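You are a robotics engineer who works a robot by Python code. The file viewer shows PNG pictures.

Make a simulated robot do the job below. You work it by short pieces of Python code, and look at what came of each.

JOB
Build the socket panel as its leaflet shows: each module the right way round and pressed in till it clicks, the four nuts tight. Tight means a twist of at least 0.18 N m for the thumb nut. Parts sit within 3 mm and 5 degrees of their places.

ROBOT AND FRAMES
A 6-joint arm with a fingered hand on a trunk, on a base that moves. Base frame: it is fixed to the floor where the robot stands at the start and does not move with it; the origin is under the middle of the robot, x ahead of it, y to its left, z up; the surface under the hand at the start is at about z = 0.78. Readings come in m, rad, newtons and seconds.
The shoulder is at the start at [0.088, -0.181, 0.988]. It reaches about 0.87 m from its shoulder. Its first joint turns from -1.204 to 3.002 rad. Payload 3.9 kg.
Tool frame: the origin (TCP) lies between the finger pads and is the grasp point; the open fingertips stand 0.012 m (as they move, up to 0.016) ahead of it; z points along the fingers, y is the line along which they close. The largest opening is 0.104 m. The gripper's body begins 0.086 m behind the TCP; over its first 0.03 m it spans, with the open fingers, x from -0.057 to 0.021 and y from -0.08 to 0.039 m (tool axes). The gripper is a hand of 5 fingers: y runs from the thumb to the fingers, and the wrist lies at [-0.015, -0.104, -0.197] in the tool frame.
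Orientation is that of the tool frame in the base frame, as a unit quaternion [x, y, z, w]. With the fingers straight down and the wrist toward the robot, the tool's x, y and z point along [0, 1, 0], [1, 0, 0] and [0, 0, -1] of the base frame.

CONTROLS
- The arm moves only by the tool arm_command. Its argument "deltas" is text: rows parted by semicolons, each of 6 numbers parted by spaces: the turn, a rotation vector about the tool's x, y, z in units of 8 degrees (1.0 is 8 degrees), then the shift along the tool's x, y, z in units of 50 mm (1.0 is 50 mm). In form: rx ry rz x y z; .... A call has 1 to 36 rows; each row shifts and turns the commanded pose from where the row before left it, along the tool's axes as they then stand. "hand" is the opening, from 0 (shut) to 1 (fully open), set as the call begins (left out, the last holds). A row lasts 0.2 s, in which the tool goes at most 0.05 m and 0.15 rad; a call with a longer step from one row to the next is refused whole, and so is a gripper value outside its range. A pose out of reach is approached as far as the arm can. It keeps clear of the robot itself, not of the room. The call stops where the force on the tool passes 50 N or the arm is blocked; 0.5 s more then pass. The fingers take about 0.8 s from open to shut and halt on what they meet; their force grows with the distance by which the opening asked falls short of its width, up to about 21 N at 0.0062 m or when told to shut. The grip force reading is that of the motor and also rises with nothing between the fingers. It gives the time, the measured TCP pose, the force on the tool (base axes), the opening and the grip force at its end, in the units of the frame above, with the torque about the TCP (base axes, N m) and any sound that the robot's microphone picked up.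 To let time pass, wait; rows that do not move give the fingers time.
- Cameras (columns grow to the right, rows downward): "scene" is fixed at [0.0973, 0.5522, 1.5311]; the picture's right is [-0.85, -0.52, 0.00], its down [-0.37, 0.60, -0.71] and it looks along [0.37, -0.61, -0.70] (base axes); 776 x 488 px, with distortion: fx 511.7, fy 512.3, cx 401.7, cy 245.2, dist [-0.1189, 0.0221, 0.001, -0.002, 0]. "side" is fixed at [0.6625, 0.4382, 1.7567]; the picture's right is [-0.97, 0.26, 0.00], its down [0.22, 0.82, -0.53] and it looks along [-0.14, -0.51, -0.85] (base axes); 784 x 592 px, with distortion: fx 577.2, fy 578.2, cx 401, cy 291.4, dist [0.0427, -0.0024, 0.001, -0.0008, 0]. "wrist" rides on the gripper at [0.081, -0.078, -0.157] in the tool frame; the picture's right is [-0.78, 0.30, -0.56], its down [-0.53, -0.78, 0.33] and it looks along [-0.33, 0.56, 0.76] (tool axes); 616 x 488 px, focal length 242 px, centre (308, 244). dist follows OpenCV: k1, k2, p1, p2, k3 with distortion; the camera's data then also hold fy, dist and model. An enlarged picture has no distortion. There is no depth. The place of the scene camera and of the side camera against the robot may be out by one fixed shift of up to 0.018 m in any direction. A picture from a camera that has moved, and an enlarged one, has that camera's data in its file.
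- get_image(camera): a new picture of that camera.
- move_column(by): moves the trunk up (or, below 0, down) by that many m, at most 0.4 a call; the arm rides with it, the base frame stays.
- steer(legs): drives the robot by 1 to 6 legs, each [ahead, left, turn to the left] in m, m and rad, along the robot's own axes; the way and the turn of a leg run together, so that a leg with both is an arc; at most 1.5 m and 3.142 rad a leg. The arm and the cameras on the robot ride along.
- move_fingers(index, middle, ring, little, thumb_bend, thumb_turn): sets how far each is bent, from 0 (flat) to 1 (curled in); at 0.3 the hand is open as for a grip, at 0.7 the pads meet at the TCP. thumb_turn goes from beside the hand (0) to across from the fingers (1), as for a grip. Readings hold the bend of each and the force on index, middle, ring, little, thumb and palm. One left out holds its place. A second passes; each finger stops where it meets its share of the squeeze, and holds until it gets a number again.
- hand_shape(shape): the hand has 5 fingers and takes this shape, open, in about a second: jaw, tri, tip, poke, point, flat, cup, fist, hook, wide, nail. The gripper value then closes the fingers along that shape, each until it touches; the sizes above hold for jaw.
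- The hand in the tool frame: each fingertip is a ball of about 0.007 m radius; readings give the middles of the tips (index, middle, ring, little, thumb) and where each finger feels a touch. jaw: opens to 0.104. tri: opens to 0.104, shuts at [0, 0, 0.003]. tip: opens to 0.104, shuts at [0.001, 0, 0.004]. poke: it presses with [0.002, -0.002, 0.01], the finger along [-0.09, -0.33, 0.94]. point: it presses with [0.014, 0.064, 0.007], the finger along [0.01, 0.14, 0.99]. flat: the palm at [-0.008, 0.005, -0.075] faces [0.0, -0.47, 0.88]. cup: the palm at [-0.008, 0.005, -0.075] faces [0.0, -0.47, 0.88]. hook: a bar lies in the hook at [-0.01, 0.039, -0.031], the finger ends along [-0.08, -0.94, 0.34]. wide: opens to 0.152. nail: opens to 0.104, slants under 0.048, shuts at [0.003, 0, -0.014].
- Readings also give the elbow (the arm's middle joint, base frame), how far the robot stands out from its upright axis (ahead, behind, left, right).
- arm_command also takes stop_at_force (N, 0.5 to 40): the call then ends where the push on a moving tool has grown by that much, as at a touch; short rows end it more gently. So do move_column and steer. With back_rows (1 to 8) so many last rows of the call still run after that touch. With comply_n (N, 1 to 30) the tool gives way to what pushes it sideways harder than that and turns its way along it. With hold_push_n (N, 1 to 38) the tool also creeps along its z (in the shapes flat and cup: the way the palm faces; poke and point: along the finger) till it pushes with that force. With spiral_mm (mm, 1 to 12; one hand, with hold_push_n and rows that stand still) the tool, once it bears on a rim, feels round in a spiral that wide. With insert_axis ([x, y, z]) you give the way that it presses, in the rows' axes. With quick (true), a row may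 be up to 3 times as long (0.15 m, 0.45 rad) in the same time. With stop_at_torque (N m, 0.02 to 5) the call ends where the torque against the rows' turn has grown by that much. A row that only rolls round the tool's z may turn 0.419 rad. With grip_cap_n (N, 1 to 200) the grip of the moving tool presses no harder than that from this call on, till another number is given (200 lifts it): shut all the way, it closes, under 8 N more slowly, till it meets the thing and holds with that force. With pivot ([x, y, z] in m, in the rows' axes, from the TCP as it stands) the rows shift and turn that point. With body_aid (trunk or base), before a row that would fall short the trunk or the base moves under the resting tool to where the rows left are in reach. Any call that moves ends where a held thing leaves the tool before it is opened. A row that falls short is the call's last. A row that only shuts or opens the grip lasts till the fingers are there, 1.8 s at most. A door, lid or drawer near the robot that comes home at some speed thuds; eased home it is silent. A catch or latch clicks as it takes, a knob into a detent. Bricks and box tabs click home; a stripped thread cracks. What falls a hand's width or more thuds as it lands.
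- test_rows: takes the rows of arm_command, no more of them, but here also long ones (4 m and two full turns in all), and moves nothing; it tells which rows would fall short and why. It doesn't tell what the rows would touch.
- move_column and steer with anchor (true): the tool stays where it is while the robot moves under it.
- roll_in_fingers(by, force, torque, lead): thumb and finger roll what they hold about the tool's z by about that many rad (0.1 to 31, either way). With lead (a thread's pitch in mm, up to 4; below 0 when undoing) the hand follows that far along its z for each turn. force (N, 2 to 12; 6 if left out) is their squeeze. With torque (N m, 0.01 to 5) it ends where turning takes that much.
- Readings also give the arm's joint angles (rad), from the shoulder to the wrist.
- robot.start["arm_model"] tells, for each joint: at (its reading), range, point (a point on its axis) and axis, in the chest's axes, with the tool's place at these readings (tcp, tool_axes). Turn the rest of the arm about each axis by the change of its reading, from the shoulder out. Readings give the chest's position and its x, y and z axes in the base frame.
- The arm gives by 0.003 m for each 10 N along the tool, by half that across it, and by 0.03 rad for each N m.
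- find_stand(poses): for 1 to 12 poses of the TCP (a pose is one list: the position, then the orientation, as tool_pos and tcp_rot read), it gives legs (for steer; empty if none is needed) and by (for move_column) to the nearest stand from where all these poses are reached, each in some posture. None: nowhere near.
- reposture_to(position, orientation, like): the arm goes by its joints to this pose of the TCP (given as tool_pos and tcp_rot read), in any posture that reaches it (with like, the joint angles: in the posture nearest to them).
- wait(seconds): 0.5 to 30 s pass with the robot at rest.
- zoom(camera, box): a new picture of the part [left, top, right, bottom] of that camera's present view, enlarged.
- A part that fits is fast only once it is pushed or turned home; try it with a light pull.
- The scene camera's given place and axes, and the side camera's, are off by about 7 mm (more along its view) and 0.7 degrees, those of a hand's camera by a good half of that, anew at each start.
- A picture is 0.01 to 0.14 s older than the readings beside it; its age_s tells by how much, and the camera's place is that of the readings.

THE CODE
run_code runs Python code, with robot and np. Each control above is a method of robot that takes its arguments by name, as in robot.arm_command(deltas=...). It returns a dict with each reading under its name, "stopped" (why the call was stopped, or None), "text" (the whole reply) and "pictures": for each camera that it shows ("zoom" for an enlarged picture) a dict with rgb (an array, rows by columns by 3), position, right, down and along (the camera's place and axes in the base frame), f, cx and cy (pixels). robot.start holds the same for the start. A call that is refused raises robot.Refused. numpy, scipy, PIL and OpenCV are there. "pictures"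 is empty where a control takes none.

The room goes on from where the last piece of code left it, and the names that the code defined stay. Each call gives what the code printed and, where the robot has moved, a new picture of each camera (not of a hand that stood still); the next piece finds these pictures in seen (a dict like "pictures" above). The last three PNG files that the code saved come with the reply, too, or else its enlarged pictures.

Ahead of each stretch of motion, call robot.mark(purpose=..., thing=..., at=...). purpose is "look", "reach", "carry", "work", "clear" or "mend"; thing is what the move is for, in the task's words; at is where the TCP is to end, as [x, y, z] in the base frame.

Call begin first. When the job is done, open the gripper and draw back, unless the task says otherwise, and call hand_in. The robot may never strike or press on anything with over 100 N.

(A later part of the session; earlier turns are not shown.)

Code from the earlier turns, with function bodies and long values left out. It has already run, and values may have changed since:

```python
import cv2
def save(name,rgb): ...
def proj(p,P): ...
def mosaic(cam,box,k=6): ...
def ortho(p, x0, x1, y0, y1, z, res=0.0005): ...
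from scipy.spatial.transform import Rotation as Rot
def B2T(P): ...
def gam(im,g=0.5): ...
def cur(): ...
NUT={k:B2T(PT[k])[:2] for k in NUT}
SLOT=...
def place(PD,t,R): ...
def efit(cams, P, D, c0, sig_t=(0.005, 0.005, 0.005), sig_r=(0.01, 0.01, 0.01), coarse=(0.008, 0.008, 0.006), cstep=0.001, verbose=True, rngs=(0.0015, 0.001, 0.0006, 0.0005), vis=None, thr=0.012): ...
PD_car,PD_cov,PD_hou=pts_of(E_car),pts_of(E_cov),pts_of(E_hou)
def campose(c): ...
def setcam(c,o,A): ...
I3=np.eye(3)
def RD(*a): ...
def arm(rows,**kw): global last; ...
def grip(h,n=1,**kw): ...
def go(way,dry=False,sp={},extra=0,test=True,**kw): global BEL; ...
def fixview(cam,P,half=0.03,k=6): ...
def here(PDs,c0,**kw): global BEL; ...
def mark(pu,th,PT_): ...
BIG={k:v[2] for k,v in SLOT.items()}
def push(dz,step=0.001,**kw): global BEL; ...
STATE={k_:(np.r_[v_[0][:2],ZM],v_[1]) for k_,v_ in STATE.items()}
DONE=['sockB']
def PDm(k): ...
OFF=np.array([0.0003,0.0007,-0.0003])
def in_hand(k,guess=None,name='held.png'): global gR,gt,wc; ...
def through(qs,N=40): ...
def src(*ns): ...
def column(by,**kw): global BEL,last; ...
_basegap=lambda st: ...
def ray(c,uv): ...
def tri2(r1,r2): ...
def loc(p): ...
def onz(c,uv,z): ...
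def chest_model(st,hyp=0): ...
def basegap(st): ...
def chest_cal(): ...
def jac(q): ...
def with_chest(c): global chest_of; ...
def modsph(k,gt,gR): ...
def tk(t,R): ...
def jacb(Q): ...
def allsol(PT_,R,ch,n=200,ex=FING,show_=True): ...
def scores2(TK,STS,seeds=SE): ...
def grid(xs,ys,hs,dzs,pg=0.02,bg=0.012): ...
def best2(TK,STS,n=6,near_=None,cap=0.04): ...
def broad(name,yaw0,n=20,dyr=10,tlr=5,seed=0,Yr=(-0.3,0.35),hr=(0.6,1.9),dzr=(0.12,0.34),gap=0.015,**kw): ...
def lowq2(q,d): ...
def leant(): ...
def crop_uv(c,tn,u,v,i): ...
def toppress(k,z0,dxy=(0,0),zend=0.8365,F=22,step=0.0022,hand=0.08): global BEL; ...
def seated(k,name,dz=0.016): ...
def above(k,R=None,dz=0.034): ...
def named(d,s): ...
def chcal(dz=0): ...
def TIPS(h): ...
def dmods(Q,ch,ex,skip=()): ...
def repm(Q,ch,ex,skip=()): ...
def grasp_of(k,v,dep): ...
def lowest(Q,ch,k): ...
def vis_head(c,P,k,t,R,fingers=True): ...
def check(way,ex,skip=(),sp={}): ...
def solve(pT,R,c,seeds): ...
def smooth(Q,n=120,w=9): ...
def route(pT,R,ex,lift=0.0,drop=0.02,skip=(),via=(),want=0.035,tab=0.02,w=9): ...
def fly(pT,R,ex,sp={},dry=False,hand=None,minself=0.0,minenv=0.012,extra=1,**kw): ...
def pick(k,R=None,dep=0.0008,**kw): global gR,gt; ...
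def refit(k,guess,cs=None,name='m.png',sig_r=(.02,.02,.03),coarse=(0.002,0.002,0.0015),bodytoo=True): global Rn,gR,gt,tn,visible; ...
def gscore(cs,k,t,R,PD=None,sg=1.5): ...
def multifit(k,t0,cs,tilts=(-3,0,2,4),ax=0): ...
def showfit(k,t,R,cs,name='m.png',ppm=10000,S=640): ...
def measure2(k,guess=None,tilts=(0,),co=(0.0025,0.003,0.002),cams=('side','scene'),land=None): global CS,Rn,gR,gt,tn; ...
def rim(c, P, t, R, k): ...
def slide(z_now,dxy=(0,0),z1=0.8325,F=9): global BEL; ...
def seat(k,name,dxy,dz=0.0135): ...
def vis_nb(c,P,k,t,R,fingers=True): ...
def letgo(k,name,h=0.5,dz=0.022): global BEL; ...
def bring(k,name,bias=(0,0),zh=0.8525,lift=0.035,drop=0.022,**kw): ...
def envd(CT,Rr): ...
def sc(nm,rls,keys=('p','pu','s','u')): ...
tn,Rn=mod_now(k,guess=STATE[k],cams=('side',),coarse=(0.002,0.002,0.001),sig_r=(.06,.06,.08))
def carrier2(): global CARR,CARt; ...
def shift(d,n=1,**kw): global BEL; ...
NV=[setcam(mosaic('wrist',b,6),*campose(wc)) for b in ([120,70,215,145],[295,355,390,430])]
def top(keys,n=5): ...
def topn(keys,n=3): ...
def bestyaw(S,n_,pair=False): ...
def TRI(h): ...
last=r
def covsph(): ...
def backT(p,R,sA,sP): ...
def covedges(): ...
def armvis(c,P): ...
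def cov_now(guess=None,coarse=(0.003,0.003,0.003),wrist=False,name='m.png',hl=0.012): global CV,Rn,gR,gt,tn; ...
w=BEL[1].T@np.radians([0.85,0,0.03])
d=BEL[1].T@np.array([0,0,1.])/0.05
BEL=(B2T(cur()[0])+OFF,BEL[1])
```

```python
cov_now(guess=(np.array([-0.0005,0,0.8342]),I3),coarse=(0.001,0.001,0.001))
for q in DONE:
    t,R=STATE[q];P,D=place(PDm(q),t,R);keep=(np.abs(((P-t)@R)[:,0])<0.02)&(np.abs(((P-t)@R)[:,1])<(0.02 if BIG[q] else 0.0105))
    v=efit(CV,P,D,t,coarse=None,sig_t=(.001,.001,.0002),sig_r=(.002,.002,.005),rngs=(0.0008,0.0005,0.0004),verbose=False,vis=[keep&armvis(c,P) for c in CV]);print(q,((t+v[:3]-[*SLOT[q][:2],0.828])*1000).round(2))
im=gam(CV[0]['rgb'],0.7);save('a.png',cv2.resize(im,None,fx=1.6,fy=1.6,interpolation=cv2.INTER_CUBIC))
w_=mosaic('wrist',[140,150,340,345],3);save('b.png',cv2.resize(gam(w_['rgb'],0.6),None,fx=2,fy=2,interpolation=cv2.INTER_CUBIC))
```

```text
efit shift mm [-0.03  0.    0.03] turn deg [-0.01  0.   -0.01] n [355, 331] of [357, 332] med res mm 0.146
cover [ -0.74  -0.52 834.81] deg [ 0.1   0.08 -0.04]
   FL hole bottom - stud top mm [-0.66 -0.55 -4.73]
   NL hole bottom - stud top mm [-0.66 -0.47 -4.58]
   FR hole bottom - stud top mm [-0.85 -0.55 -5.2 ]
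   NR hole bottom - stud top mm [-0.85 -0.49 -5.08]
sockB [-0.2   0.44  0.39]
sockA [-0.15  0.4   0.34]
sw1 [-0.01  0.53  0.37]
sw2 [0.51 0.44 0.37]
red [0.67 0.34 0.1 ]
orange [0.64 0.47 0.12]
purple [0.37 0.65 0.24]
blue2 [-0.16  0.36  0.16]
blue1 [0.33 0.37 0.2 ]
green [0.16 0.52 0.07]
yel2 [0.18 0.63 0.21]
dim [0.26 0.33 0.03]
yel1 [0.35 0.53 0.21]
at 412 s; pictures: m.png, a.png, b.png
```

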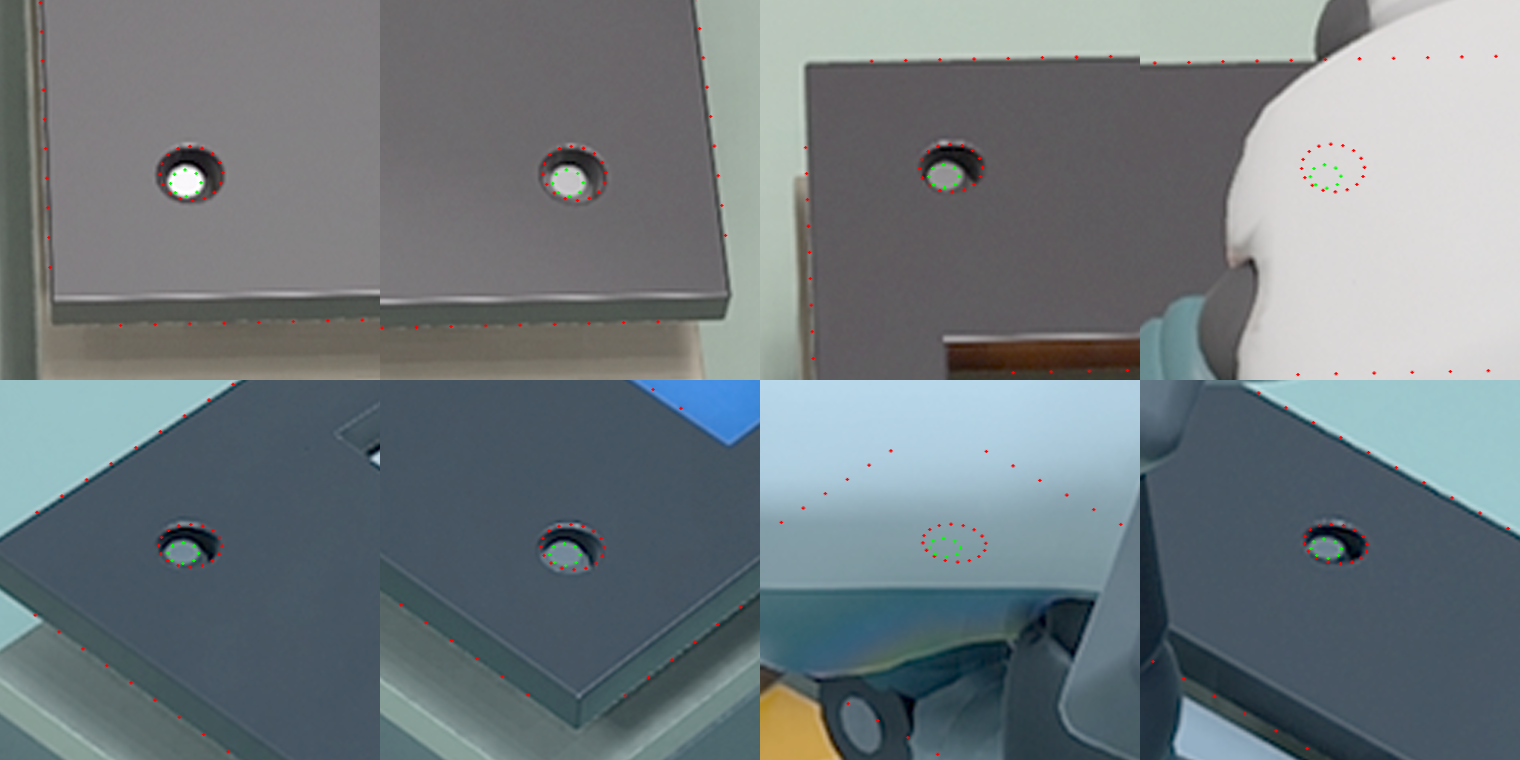

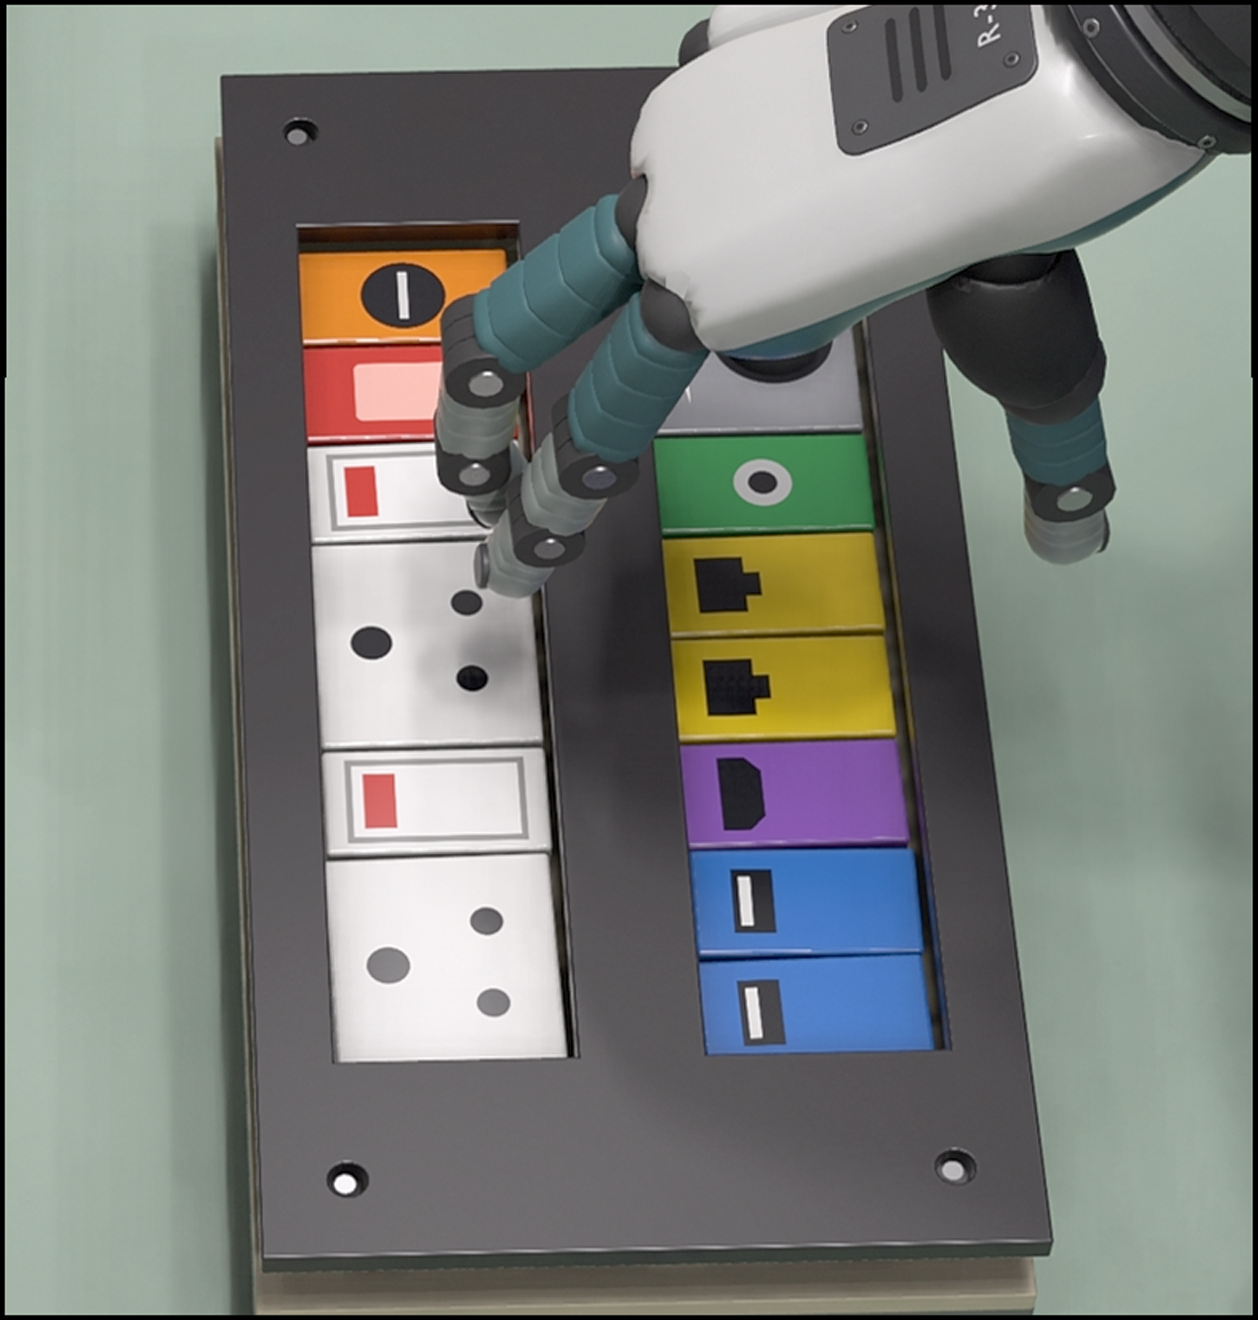

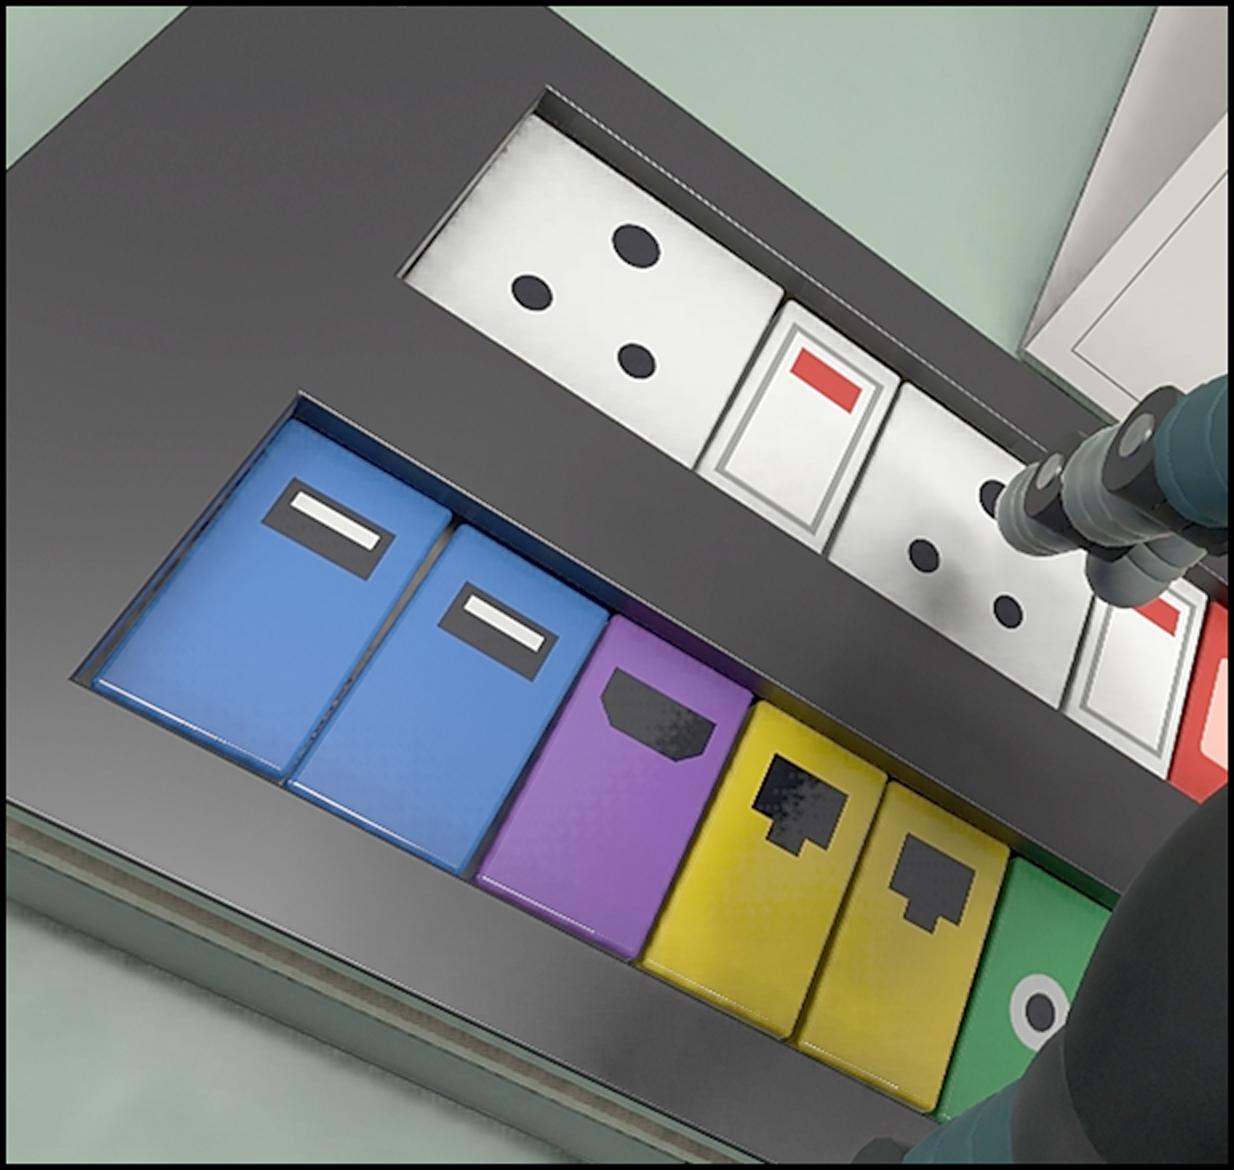

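```python
mark('mend','cover frame',[-0.055,0.0,0.8345])
tips=np.array(last['fingertips']);print(tips[[0,1,4]]@BEL[1].T+BEL[0])
Rp=RD(0,0,0);p0=np.array([-0.0595,-0.001,0.8505])
r=go([(p0+[0.002,0,0.008],Rp),(p0,Rp)],sp=dict(vmax=0.012,vend=0.003,acc=0.006,blend=0.008),stop_at_force=4)
r=push(0.007,step=0.001,stop_at_force=3);leant();print(np.array(last['fingertips'])[[0,1,4]]@BEL[1].T+BEL[0],last['touch'])
```

```text
[[ 0.0197  0.0089  0.8695]
 [ 0.0203 -0.0071  0.8691]
 [-0.089   0.002   0.8673]]
rows 4 ikerr 0.0000 clear board/wedge/wall/table [0.167 0.186 0.462 0.093] self 0.207 jmargin 0.52 maxdq 0.02 |q6|min 0.75 qend [-0.62  0.95  1.78  0.14 -0.75  1.27]
t 414.3 stop None T [-0.0604 -0.003   0.8498] F [0.3, 0.4, 0.2] M [-0.03, 0.03, 0.02] w 0.095 ff [0.0, 0.0, 0.0, 0.0, 0.1, 0.1]
   stops so far : 2
   read-bel mm [-0.3 -0.5 -0.5] deg [-0.12 -0.34  0.04]
t 415.5 stop stopped in row 4: the force on the tool changed by as much as was asked; the commanded pose now lies on the row's line, as far along as the tool got T [-0.061  -0.0025  0.8492] F [-0.3, 0.9, 1.8] M [-0.05, -0.12, -0.02] w 0.0946 ff [0.1, 1.4, 0.0, 0.1, 0.0, 0.1]
   touch : [None, [-0.0107, 0.0569, 0.012], None, None, None]
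   stops so far : 2
   stopped in row 4 : the force on the tool changed by as much as was asked; the commanded pose now lies on the row's line, as far along as the tool got
['stops so far: 2', "stopped in row 4: the force on the tool changed by as much as was asked; the commanded pose now lies on the row's line, as far along as the tool got"]
[[-0.0041  0.0084  0.8458]
 [-0.0051 -0.0097  0.8454]
 [-0.1145 -0.0011  0.8461]] [None, [-0.0107, 0.0569, 0.012], None, None, None]
at 416 s; pictures: scene, wrist, side
```

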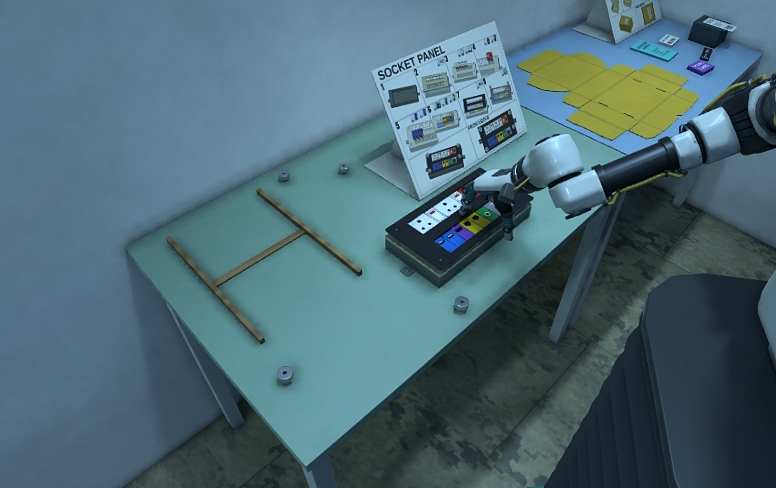

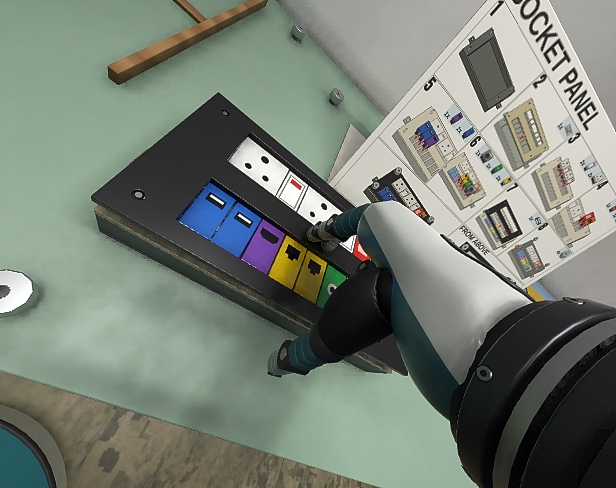

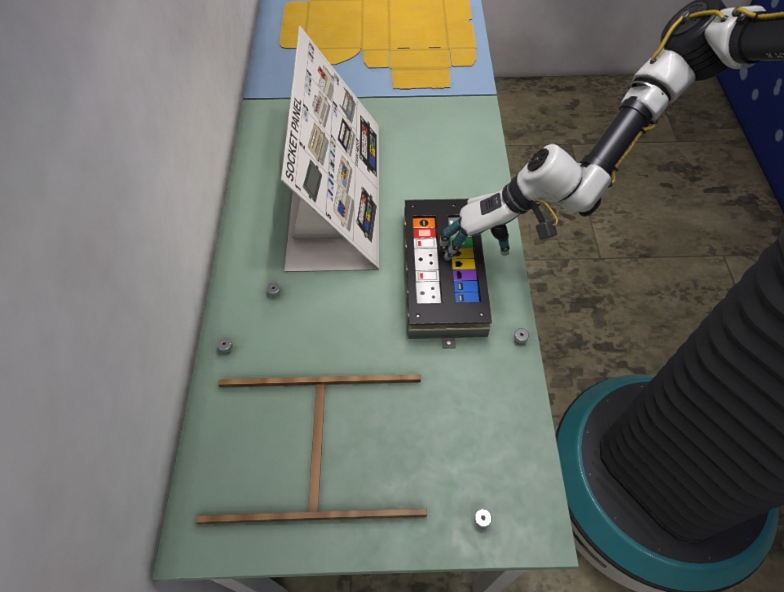

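```python
Rt=BEL[1].T;steps=[[0.0003,0.0002,-0.0012]]+[[0.0008,0.0005,-0.0002]]*4+[[0,0,0]]
r=arm([np.r_[0,0,0,Rt@np.array(s)/0.05] for s in steps],stop_at_force=8);BEL=(BEL[0]+np.sum(steps,0),BEL[1]);leant()
cov_now(guess=(np.array([0.0002,0.0002,0.8216 if r['finger forces'][1]<0.5 else 0.8346]),I3),coarse=(0.001,0.001,0.001))
```

```text
t 417.0 stop None T [-0.0577 -0.0011  0.8484] F [-0.9, 0.0, 4.7] M [-0.04, -0.16, -0.05] w 0.0946 ff [0.0, 3.3, 0.0, 0.0, 0.0, 0.1]
   touch : [None, [-0.0104, 0.0576, 0.0122], None, None, None]
   stops so far : 2
['stops so far: 2']
efit shift mm [-0.04  0.04  0.05] turn deg [ 0. -0. -0.] n [340, 301] of [372, 312] med res mm 0.124
cover [ -0.43  -0.39 834.66] deg [ 0.19 -0.    0.04]
   FL hole bottom - stud top mm [-0.53 -0.33 -4.61]
   NL hole bottom - stud top mm [-0.53 -0.42 -4.61]
   FR hole bottom - stud top mm [-0.33 -0.33 -5.47]
   NR hole bottom - stud top mm [-0.33 -0.39 -5.48]
at 417 s; pictures: scene, wrist, side, m.png
```

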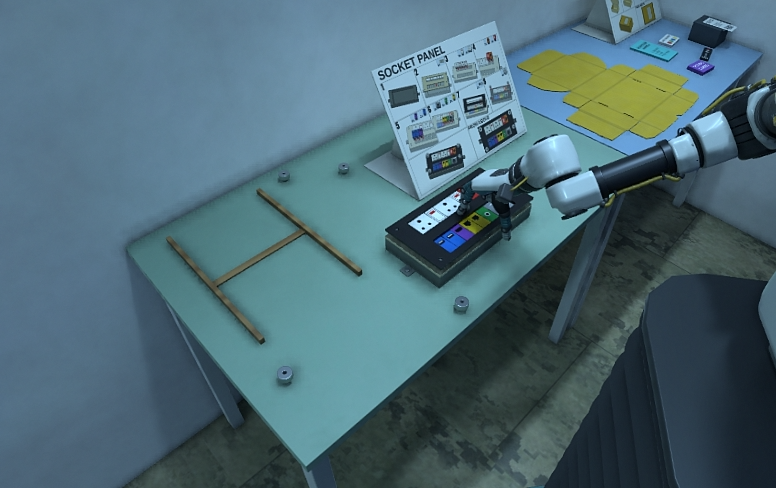

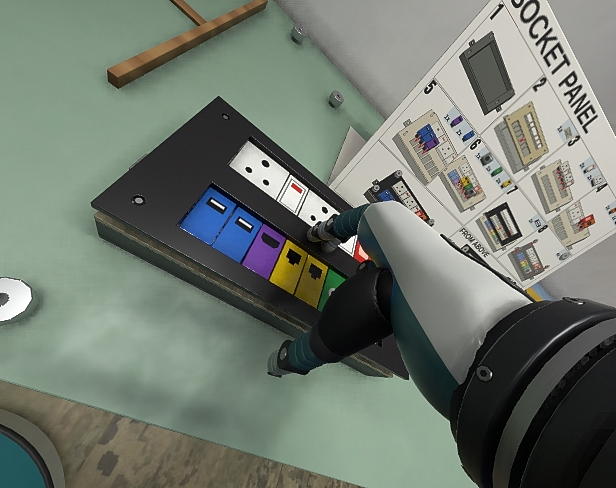

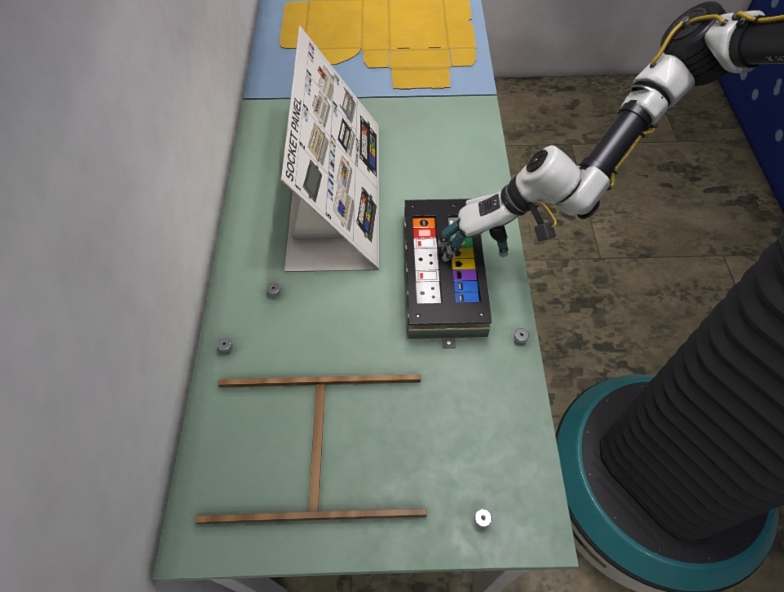

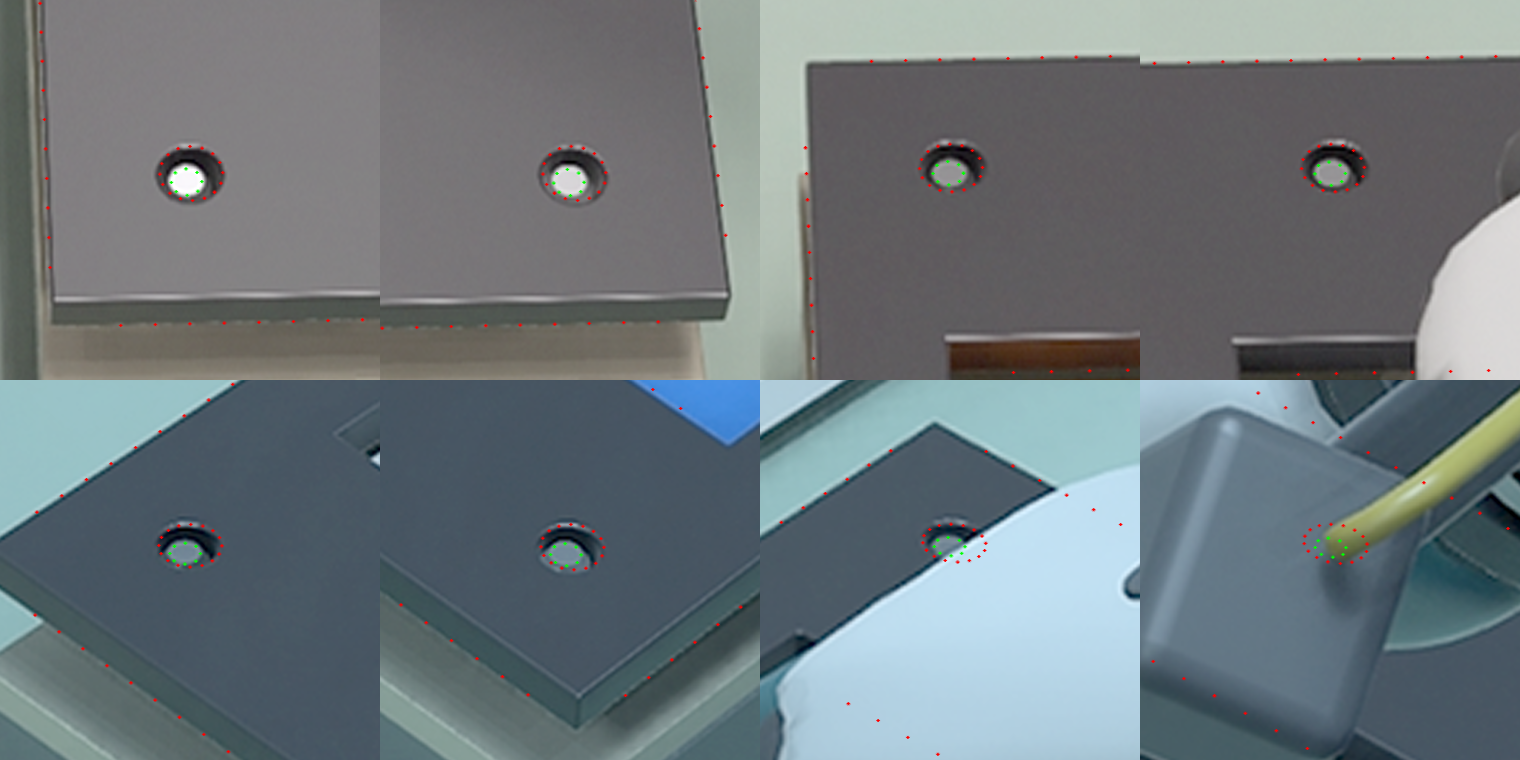

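```python
here([place(PD_cov,tn,Rn)],tn,box=(0,20,460,488),sig_r=(.003,)*3)
w6=setcam(mosaic('wrist',[165,130,330,310],6),*campose(wc))
o1=ortho(w6,-0.07,0.07,-0.02,0.115,0.8283,res=0.0001);save('a.png',gam(o1,0.55))
o2=ortho(CV[0],-0.07,0.07,-0.115,0.115,0.8283,res=0.00015);save('b.png',gam(o2,0.55))
```

```text
efit shift mm [ 0.27  0.61 -0.83] turn deg [-0.06 -0.25 -0.26] n [283] of [287] med res mm 0.106
tool [-0.0577 -0.      0.8493] off mm [0.1 1.1 0.9] rot vs down [-0.15 -0.45  0.25] roff [0.   0.3  0.37]
at 417 s; pictures: a.png, b.png
```

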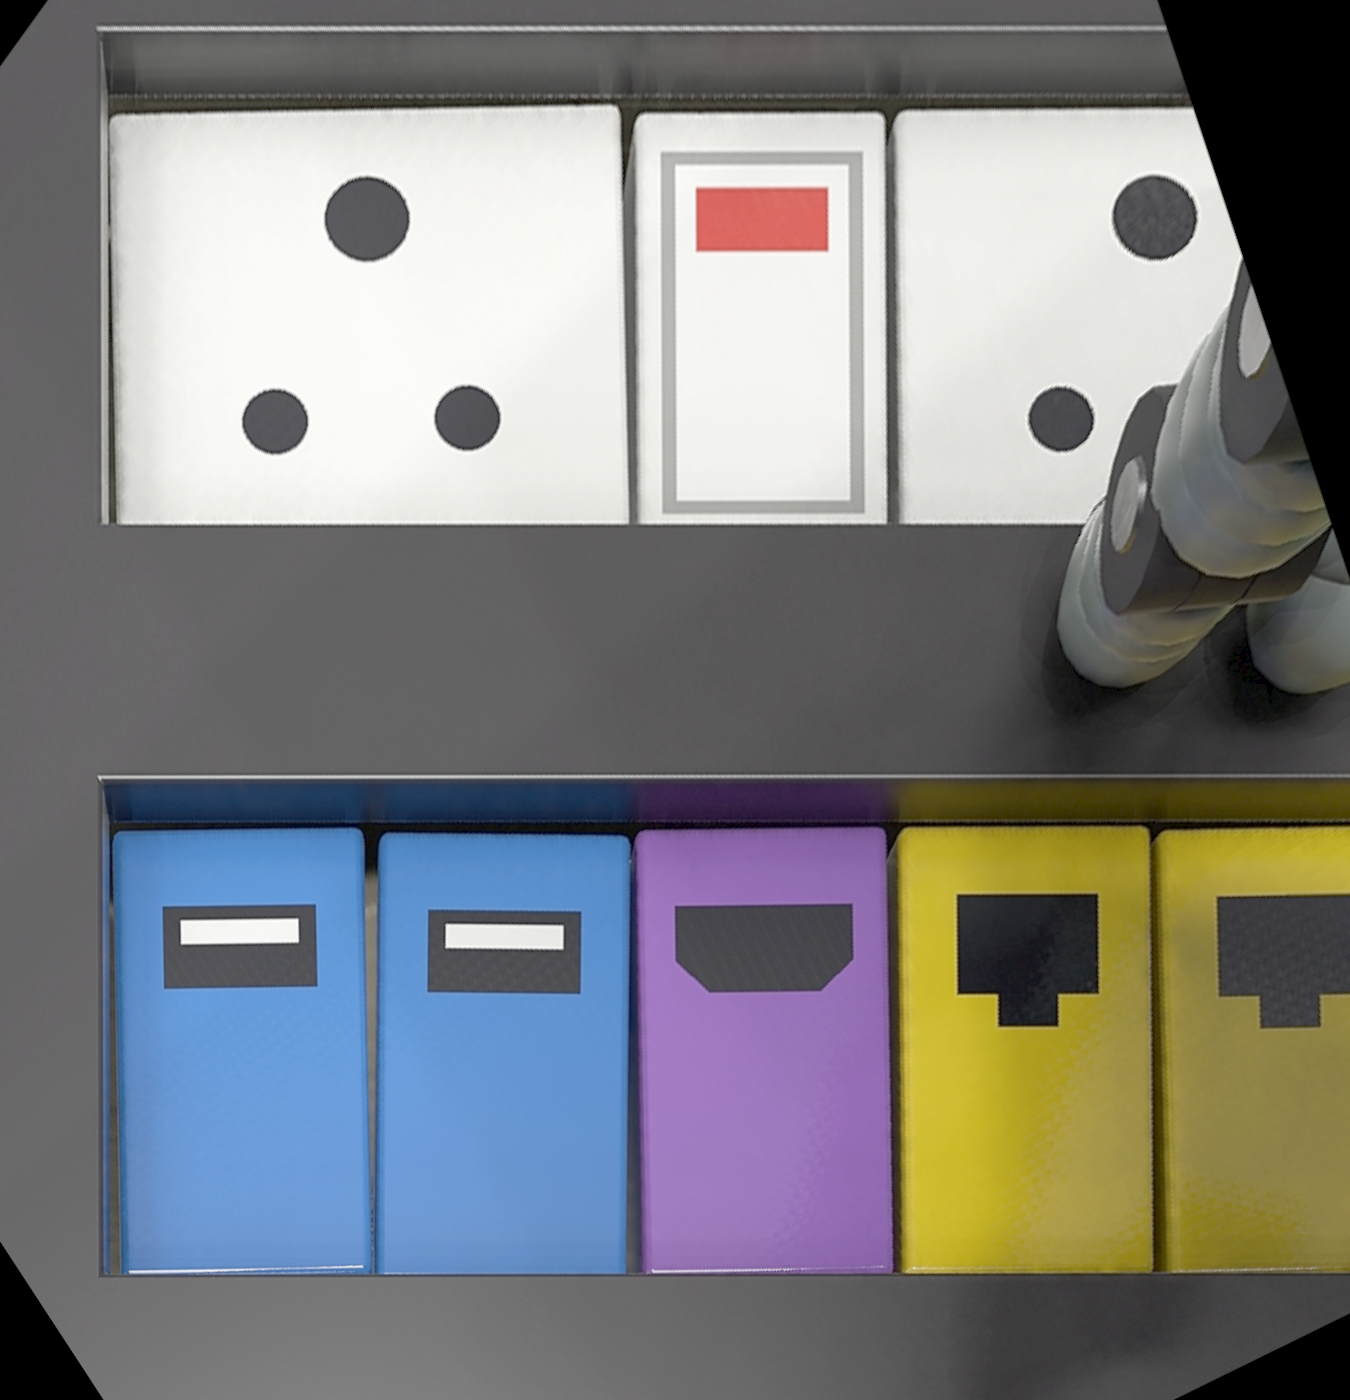

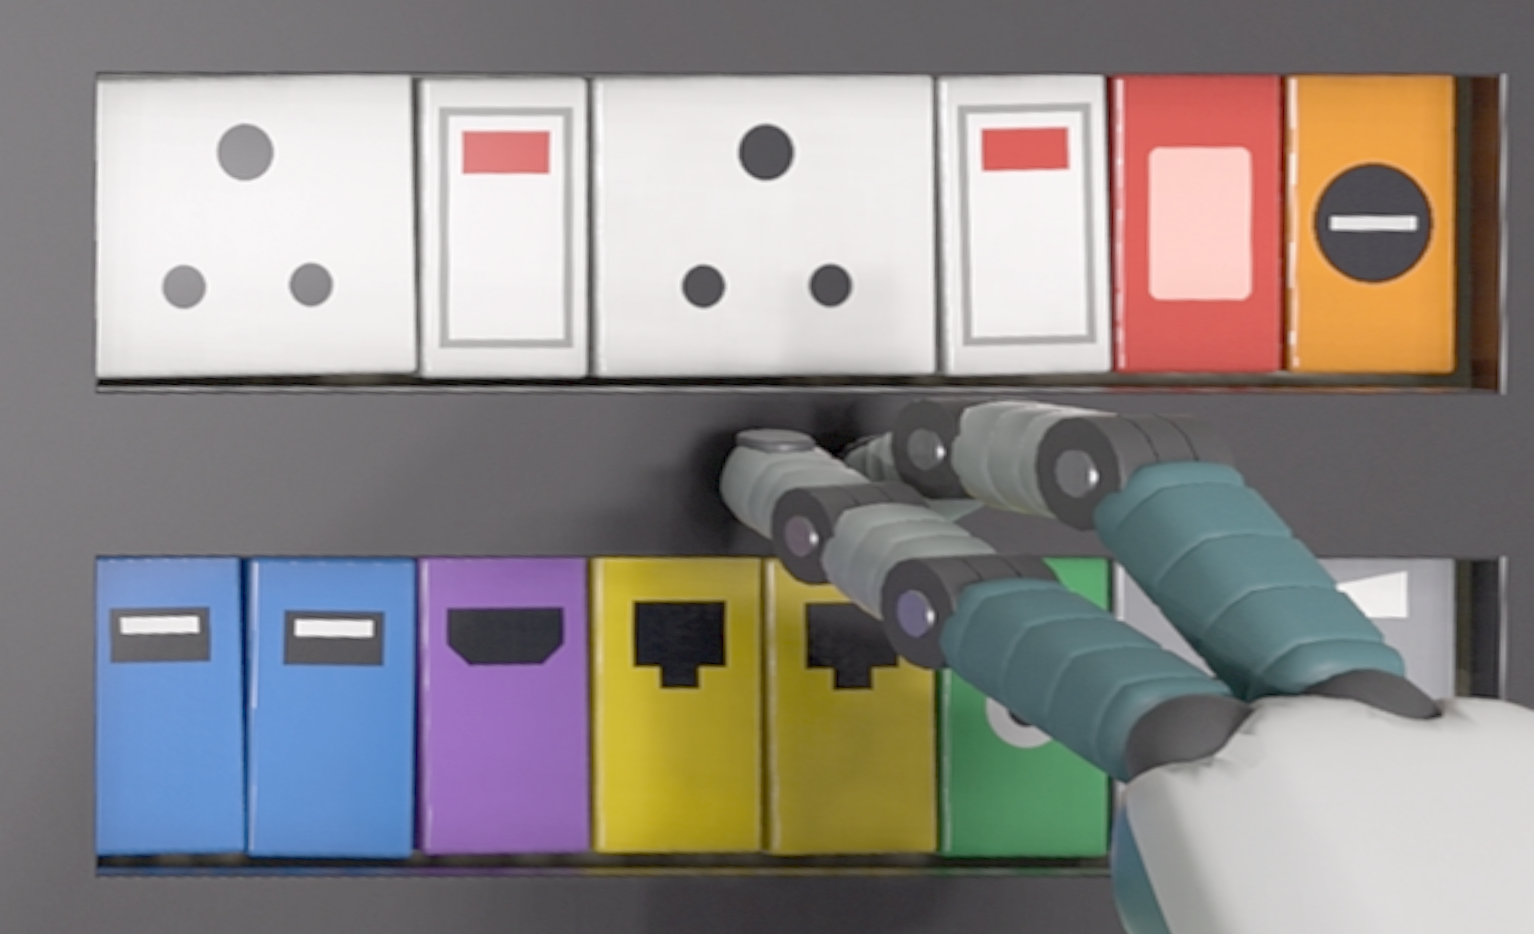

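```python
mark('mend','cover frame',[-0.031,0.001,0.842])
Rp=RD(0,-0.8,0);p1=np.array([-0.0325,0.0,0.8425])
r=go([(BEL[0]+[0.001,0,0.004],BEL[1]),(p1+[0,0,0.010],Rp),(p1,Rp)],sp=dict(vmax=0.009,vend=0.002,acc=0.005,blend=0.004),stop_at_force=3.5);leant()
grip(0.0,n=2,grip_cap_n=6);print(last['finger forces'])
cov_now(guess=(tn,Rn),coarse=(0.001,0.001,0.001))
```

```text
rows 5 ikerr 0.0000 clear board/wedge/wall/table [0.145 0.165 0.451 0.085] self 0.196 jmargin 0.57 maxdq 0.05 |q6|min 0.75 qend [-0.48  0.87  1.68  0.19 -0.75  1.1 ]
t 419.2 stop stopped in row 5: the force on the tool changed by as much as was asked; the commanded pose now lies on the row's line, as far along as the tool got T [-0.0328 -0.0004  0.8416] F [-0.5, -0.1, 0.7] M [0.01, -0.03, -0.01] w 0.0945 ff [0.1, 0.4, 0.1, 0.1, 0.0, 0.0]
   touch : [None, [-0.0135, 0.0575, 0.0117], None, None, None]
   stops so far : 2
   stopped in row 5 : the force on the tool changed by as much as was asked; the commanded pose now lies on the row's line, as far along as the tool got
   read-bel mm [-0.2  0.7  0. ] deg [-0.03  0.39 -0.44]
['stops so far: 2', "stopped in row 5: the force on the tool changed by as much as was asked; the commanded pose now lies on the row's line, as far along as the tool got"]
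t 425.0 stop None T [-0.0321  0.0001  0.8436] F [-0.1, 0.2, 1.2] M [-0.01, 0.01, -0.01] w 0.0001 ff [0.0, 0.0, 0.0, 0.0, 1.4, 0.1]
   mean force : [-0.02, -0.03, 0.29]
   touch : [None, None, None, None, [0.0025, -0.0134, 0.0113]]
   stops so far : 2
   tips [[0.0093, 0.003, 0.004], [-0.0087, 0.0031, 0.0046], [-0.0005, -0.0111, 0.0027]] gripF 0.0
[0.0, 0.0, 0.0, 0.0, 1.4, 0.1]
efit shift mm [ 0.61  0.3  -0.87] turn deg [-0.38 -0.04 -0.23] n [301, 176] of [354, 314] med res mm 0.299
cover [  0.72   0.72 830.59] deg [-0.73 -1.17 -0.16]
   FL hole bottom - stud top mm [ 1.22  0.47 -9.6 ]
   NL hole bottom - stud top mm [  1.25   0.79 -11.96]
   FR hole bottom - stud top mm [ 0.44  0.5  -6.26]
   NR hole bottom - stud top mm [ 0.46  0.72 -7.97]
at 425 s; pictures: scene, wrist, side, m.png
```

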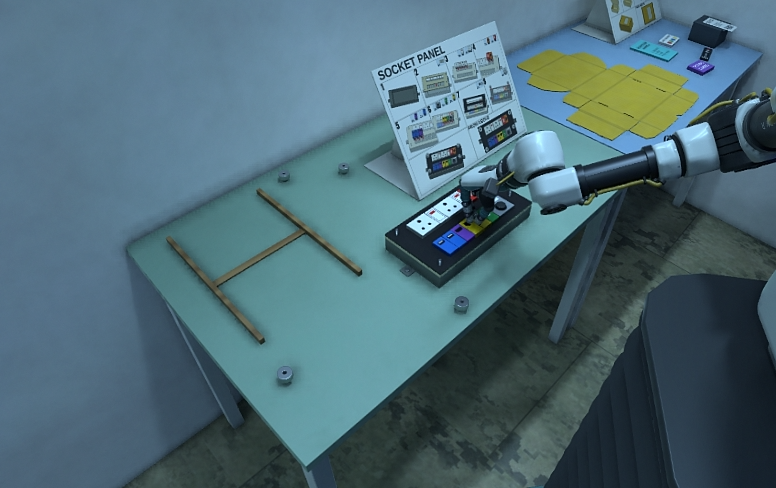

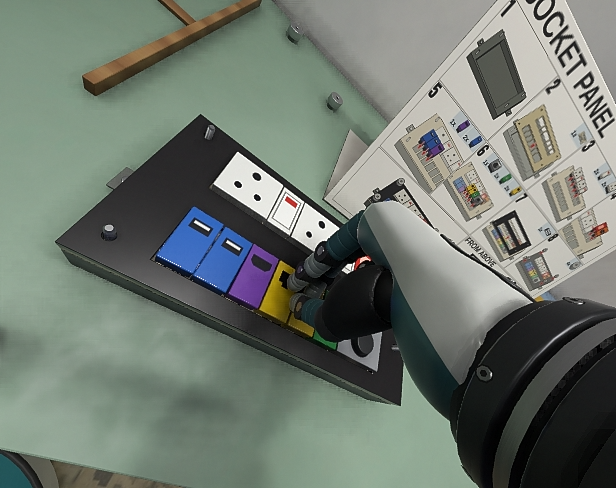

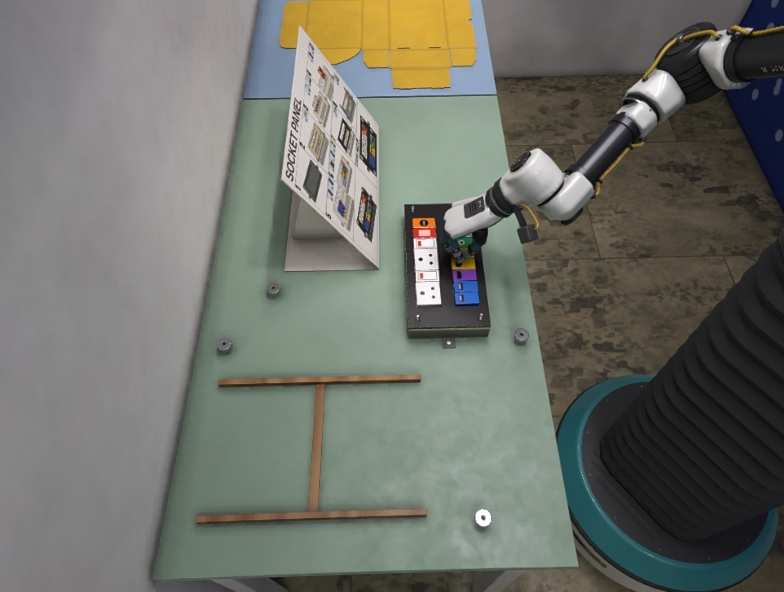

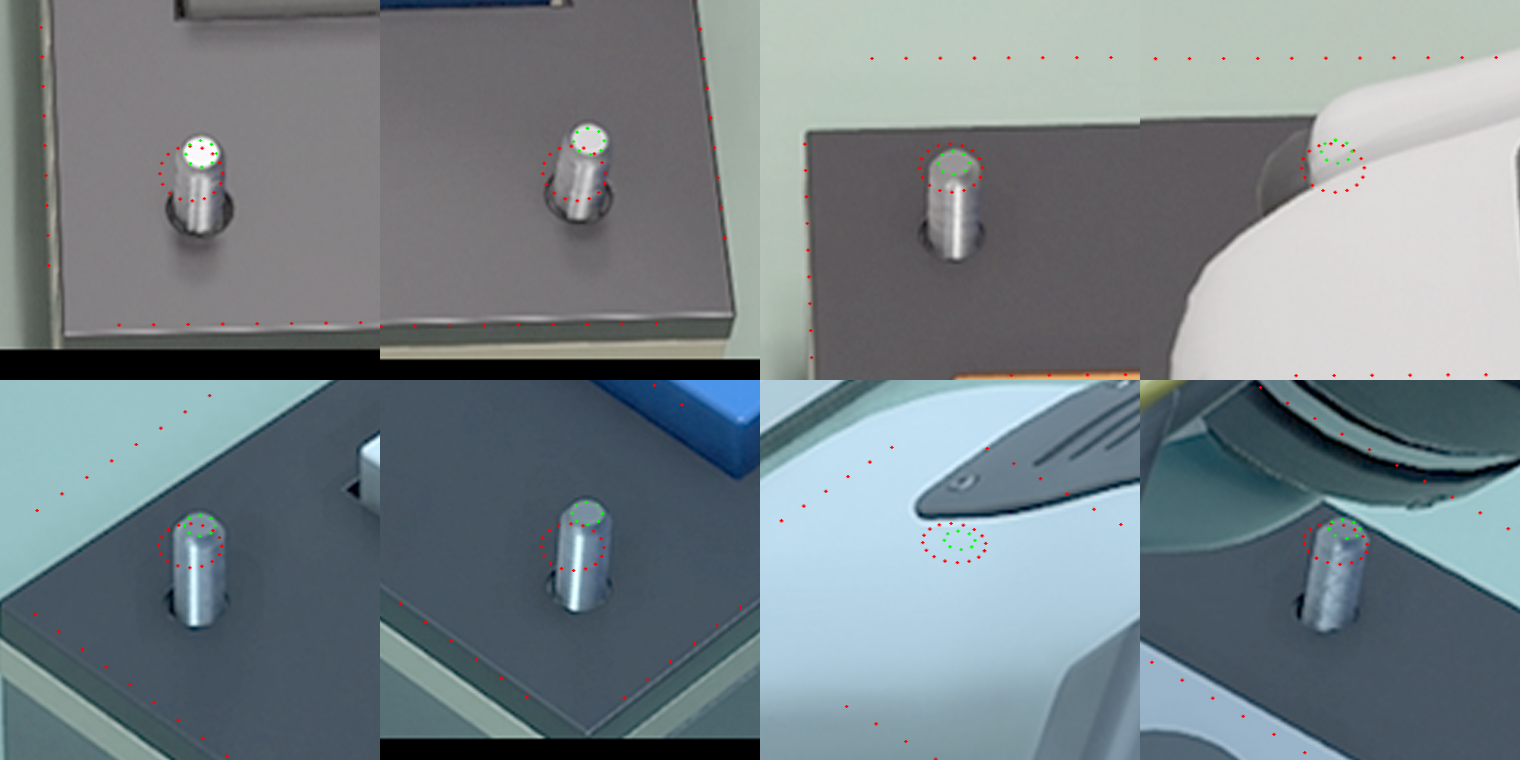

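```python
cov_now(guess=(np.array([0.0002,0.0002,0.8216]),I3),coarse=(0.001,0.001,0.001));COVt,COVR=tn.copy(),Rn.copy()
print(last['text'])
```

```text
efit shift mm [ 0.02 -0.02 -0.03] turn deg [-0.    0.   -0.01] n [330, 291] of [355, 318] med res mm 0.119
cover [  0.01   0.42 821.75] deg [0.12 0.17 0.02]
   FL hole bottom - stud top mm [ -0.06   0.46 -17.84]
   NL hole bottom - stud top mm [ -0.06   0.41 -17.51]
   FR hole bottom - stud top mm [  0.05   0.46 -18.4 ]
   NR hole bottom - stud top mm [  0.05   0.42 -18.15]
time_s: 425.0
tool_pos: [0.3888, -0.1793, 0.8436]
tcp_rot: [0.789, 0.615, 0.002, 0.002]
wrist_force: [-0.1, 0.2, 1.2]
mean force: [-0.02, -0.03, 0.29]
torque: [-0.01, 0.01, -0.01]
width: 0.0001
finger_force: 0.0
shape: tri
bend: [0.7, 0.71, 0.95, 0.96, 0.67, 1.0]
finger forces: [0.0, 0.0, 0.0, 0.0, 1.4, 0.1]
fingertips: [[0.0093, 0.003, 0.004], [-0.0087, 0.0031, 0.0046], [-0.0249, -0.0087, -0.0562], [-0.0364, -0.0083, -0.0621], [-0.0005, -0.0111, 0.0027]]
touch: [-, -, -, -, [0.0025, -0.0134, 0.0113]]
joint angles: [-0.487, 0.878, 0.0, 1.702, 0.192, -0.766, 1.121]
elbow: [-0.0002, -0.2379, 1.1466]
joints allow a turn about the tool's z of: [2.793, -0.524]
trunk travel left (down, up): [-0.449, 0.009]
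robot x, y, heading: [-0.1124, 0.1921, 0.386]
stands out: [0.365, 0.322, 0.288, 0.594]
chest position: [-0.1363, 0.1739, 1.3451]
chest axes: [[0.9256, 0.3785, 0.0003], [-0.3785, 0.9256, 0.0038], [0.0012, -0.0036, 1.0]]
stops so far: 2
at 425 s; pictures: m.png
```

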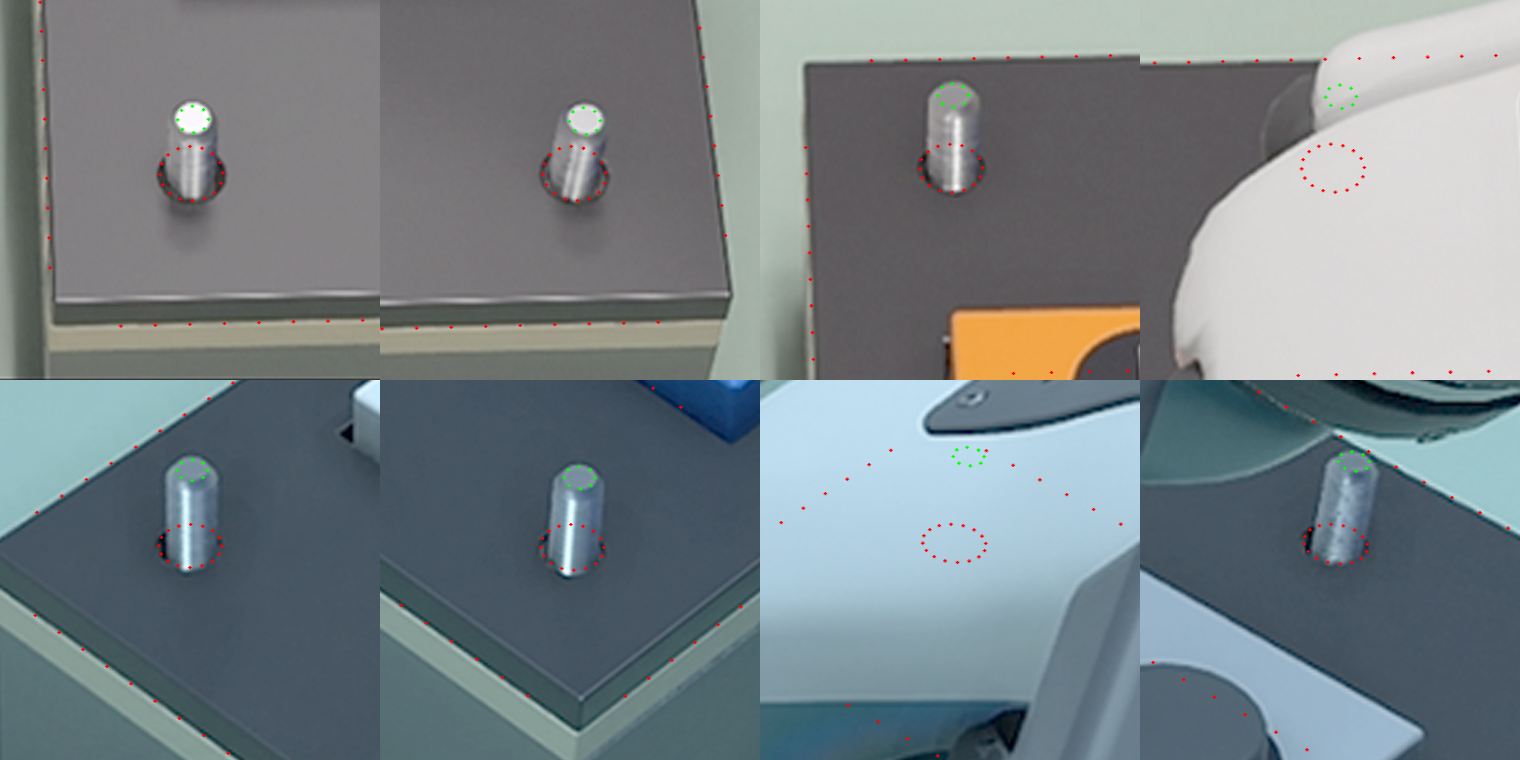

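```python
def ngon(r,z,n=12,a0=0):
    a=a0+np.arange(n+1)*2*np.pi/n;V=np.c_[r*np.cos(a),r*np.sin(a),np.full(n+1,z)];return [(V[i],V[i+1]) for i in range(n)]
def circ(r,z,n=20):
    a=np.arange(n)*2*np.pi/n;return np.c_[r*np.cos(a),r*np.sin(a),np.full(n,z)],np.c_[-np.sin(a),np.cos(a),0*a]
def crop(c,P3,ppm=14000,S=520,pts=(),g=0.6):
    uv=proj(c,P3);s_=ppm/(c['f']/((P3-c['position'])@c['along']))
    im=cv2.warpAffine(gam(c['rgb'],g),np.float32([[s_,0,S/2-s_*uv[0]],[0,s_,S/2-s_*uv[1]]]),(S,S),flags=cv2.INTER_CUBIC)
    for p,col in pts:
        for u,w_ in (proj(c,p)-uv)*s_+S/2: cv2.circle(im,(int(round(u*8)),int(round(w_*8))),9,col,-1,cv2.LINE_AA,3)
    return im
NF={n_:[fixview(c,np.r_[p,0.79],0.03) for c in('side','scene')] for n_,p in NUT.items()}
rows=[]
for n_,wv in(('n4',NV[1]),('n3',NV[0]),('n1',NV[2])):
    c0=np.r_[NUT[n_],0];pts=[(circ(0.0125,0.7977)[0]+c0,(255,0,0)),(circ(0.0035,0.7977)[0]+c0,(255,0,0)),(circ(0.0125,0.7865)[0]+c0,(0,255,0)),(circ(0.007,0.7785)[0]+c0,(0,0,255))]
    rows.append(np.hstack([crop(c,c0+[0,0,0.79],pts=pts,ppm=11000,S=460) for c in NF[n_]+[wv]]))
save('a.png',np.vstack(rows))
```

```text
at 425 s; pictures: a.png
```

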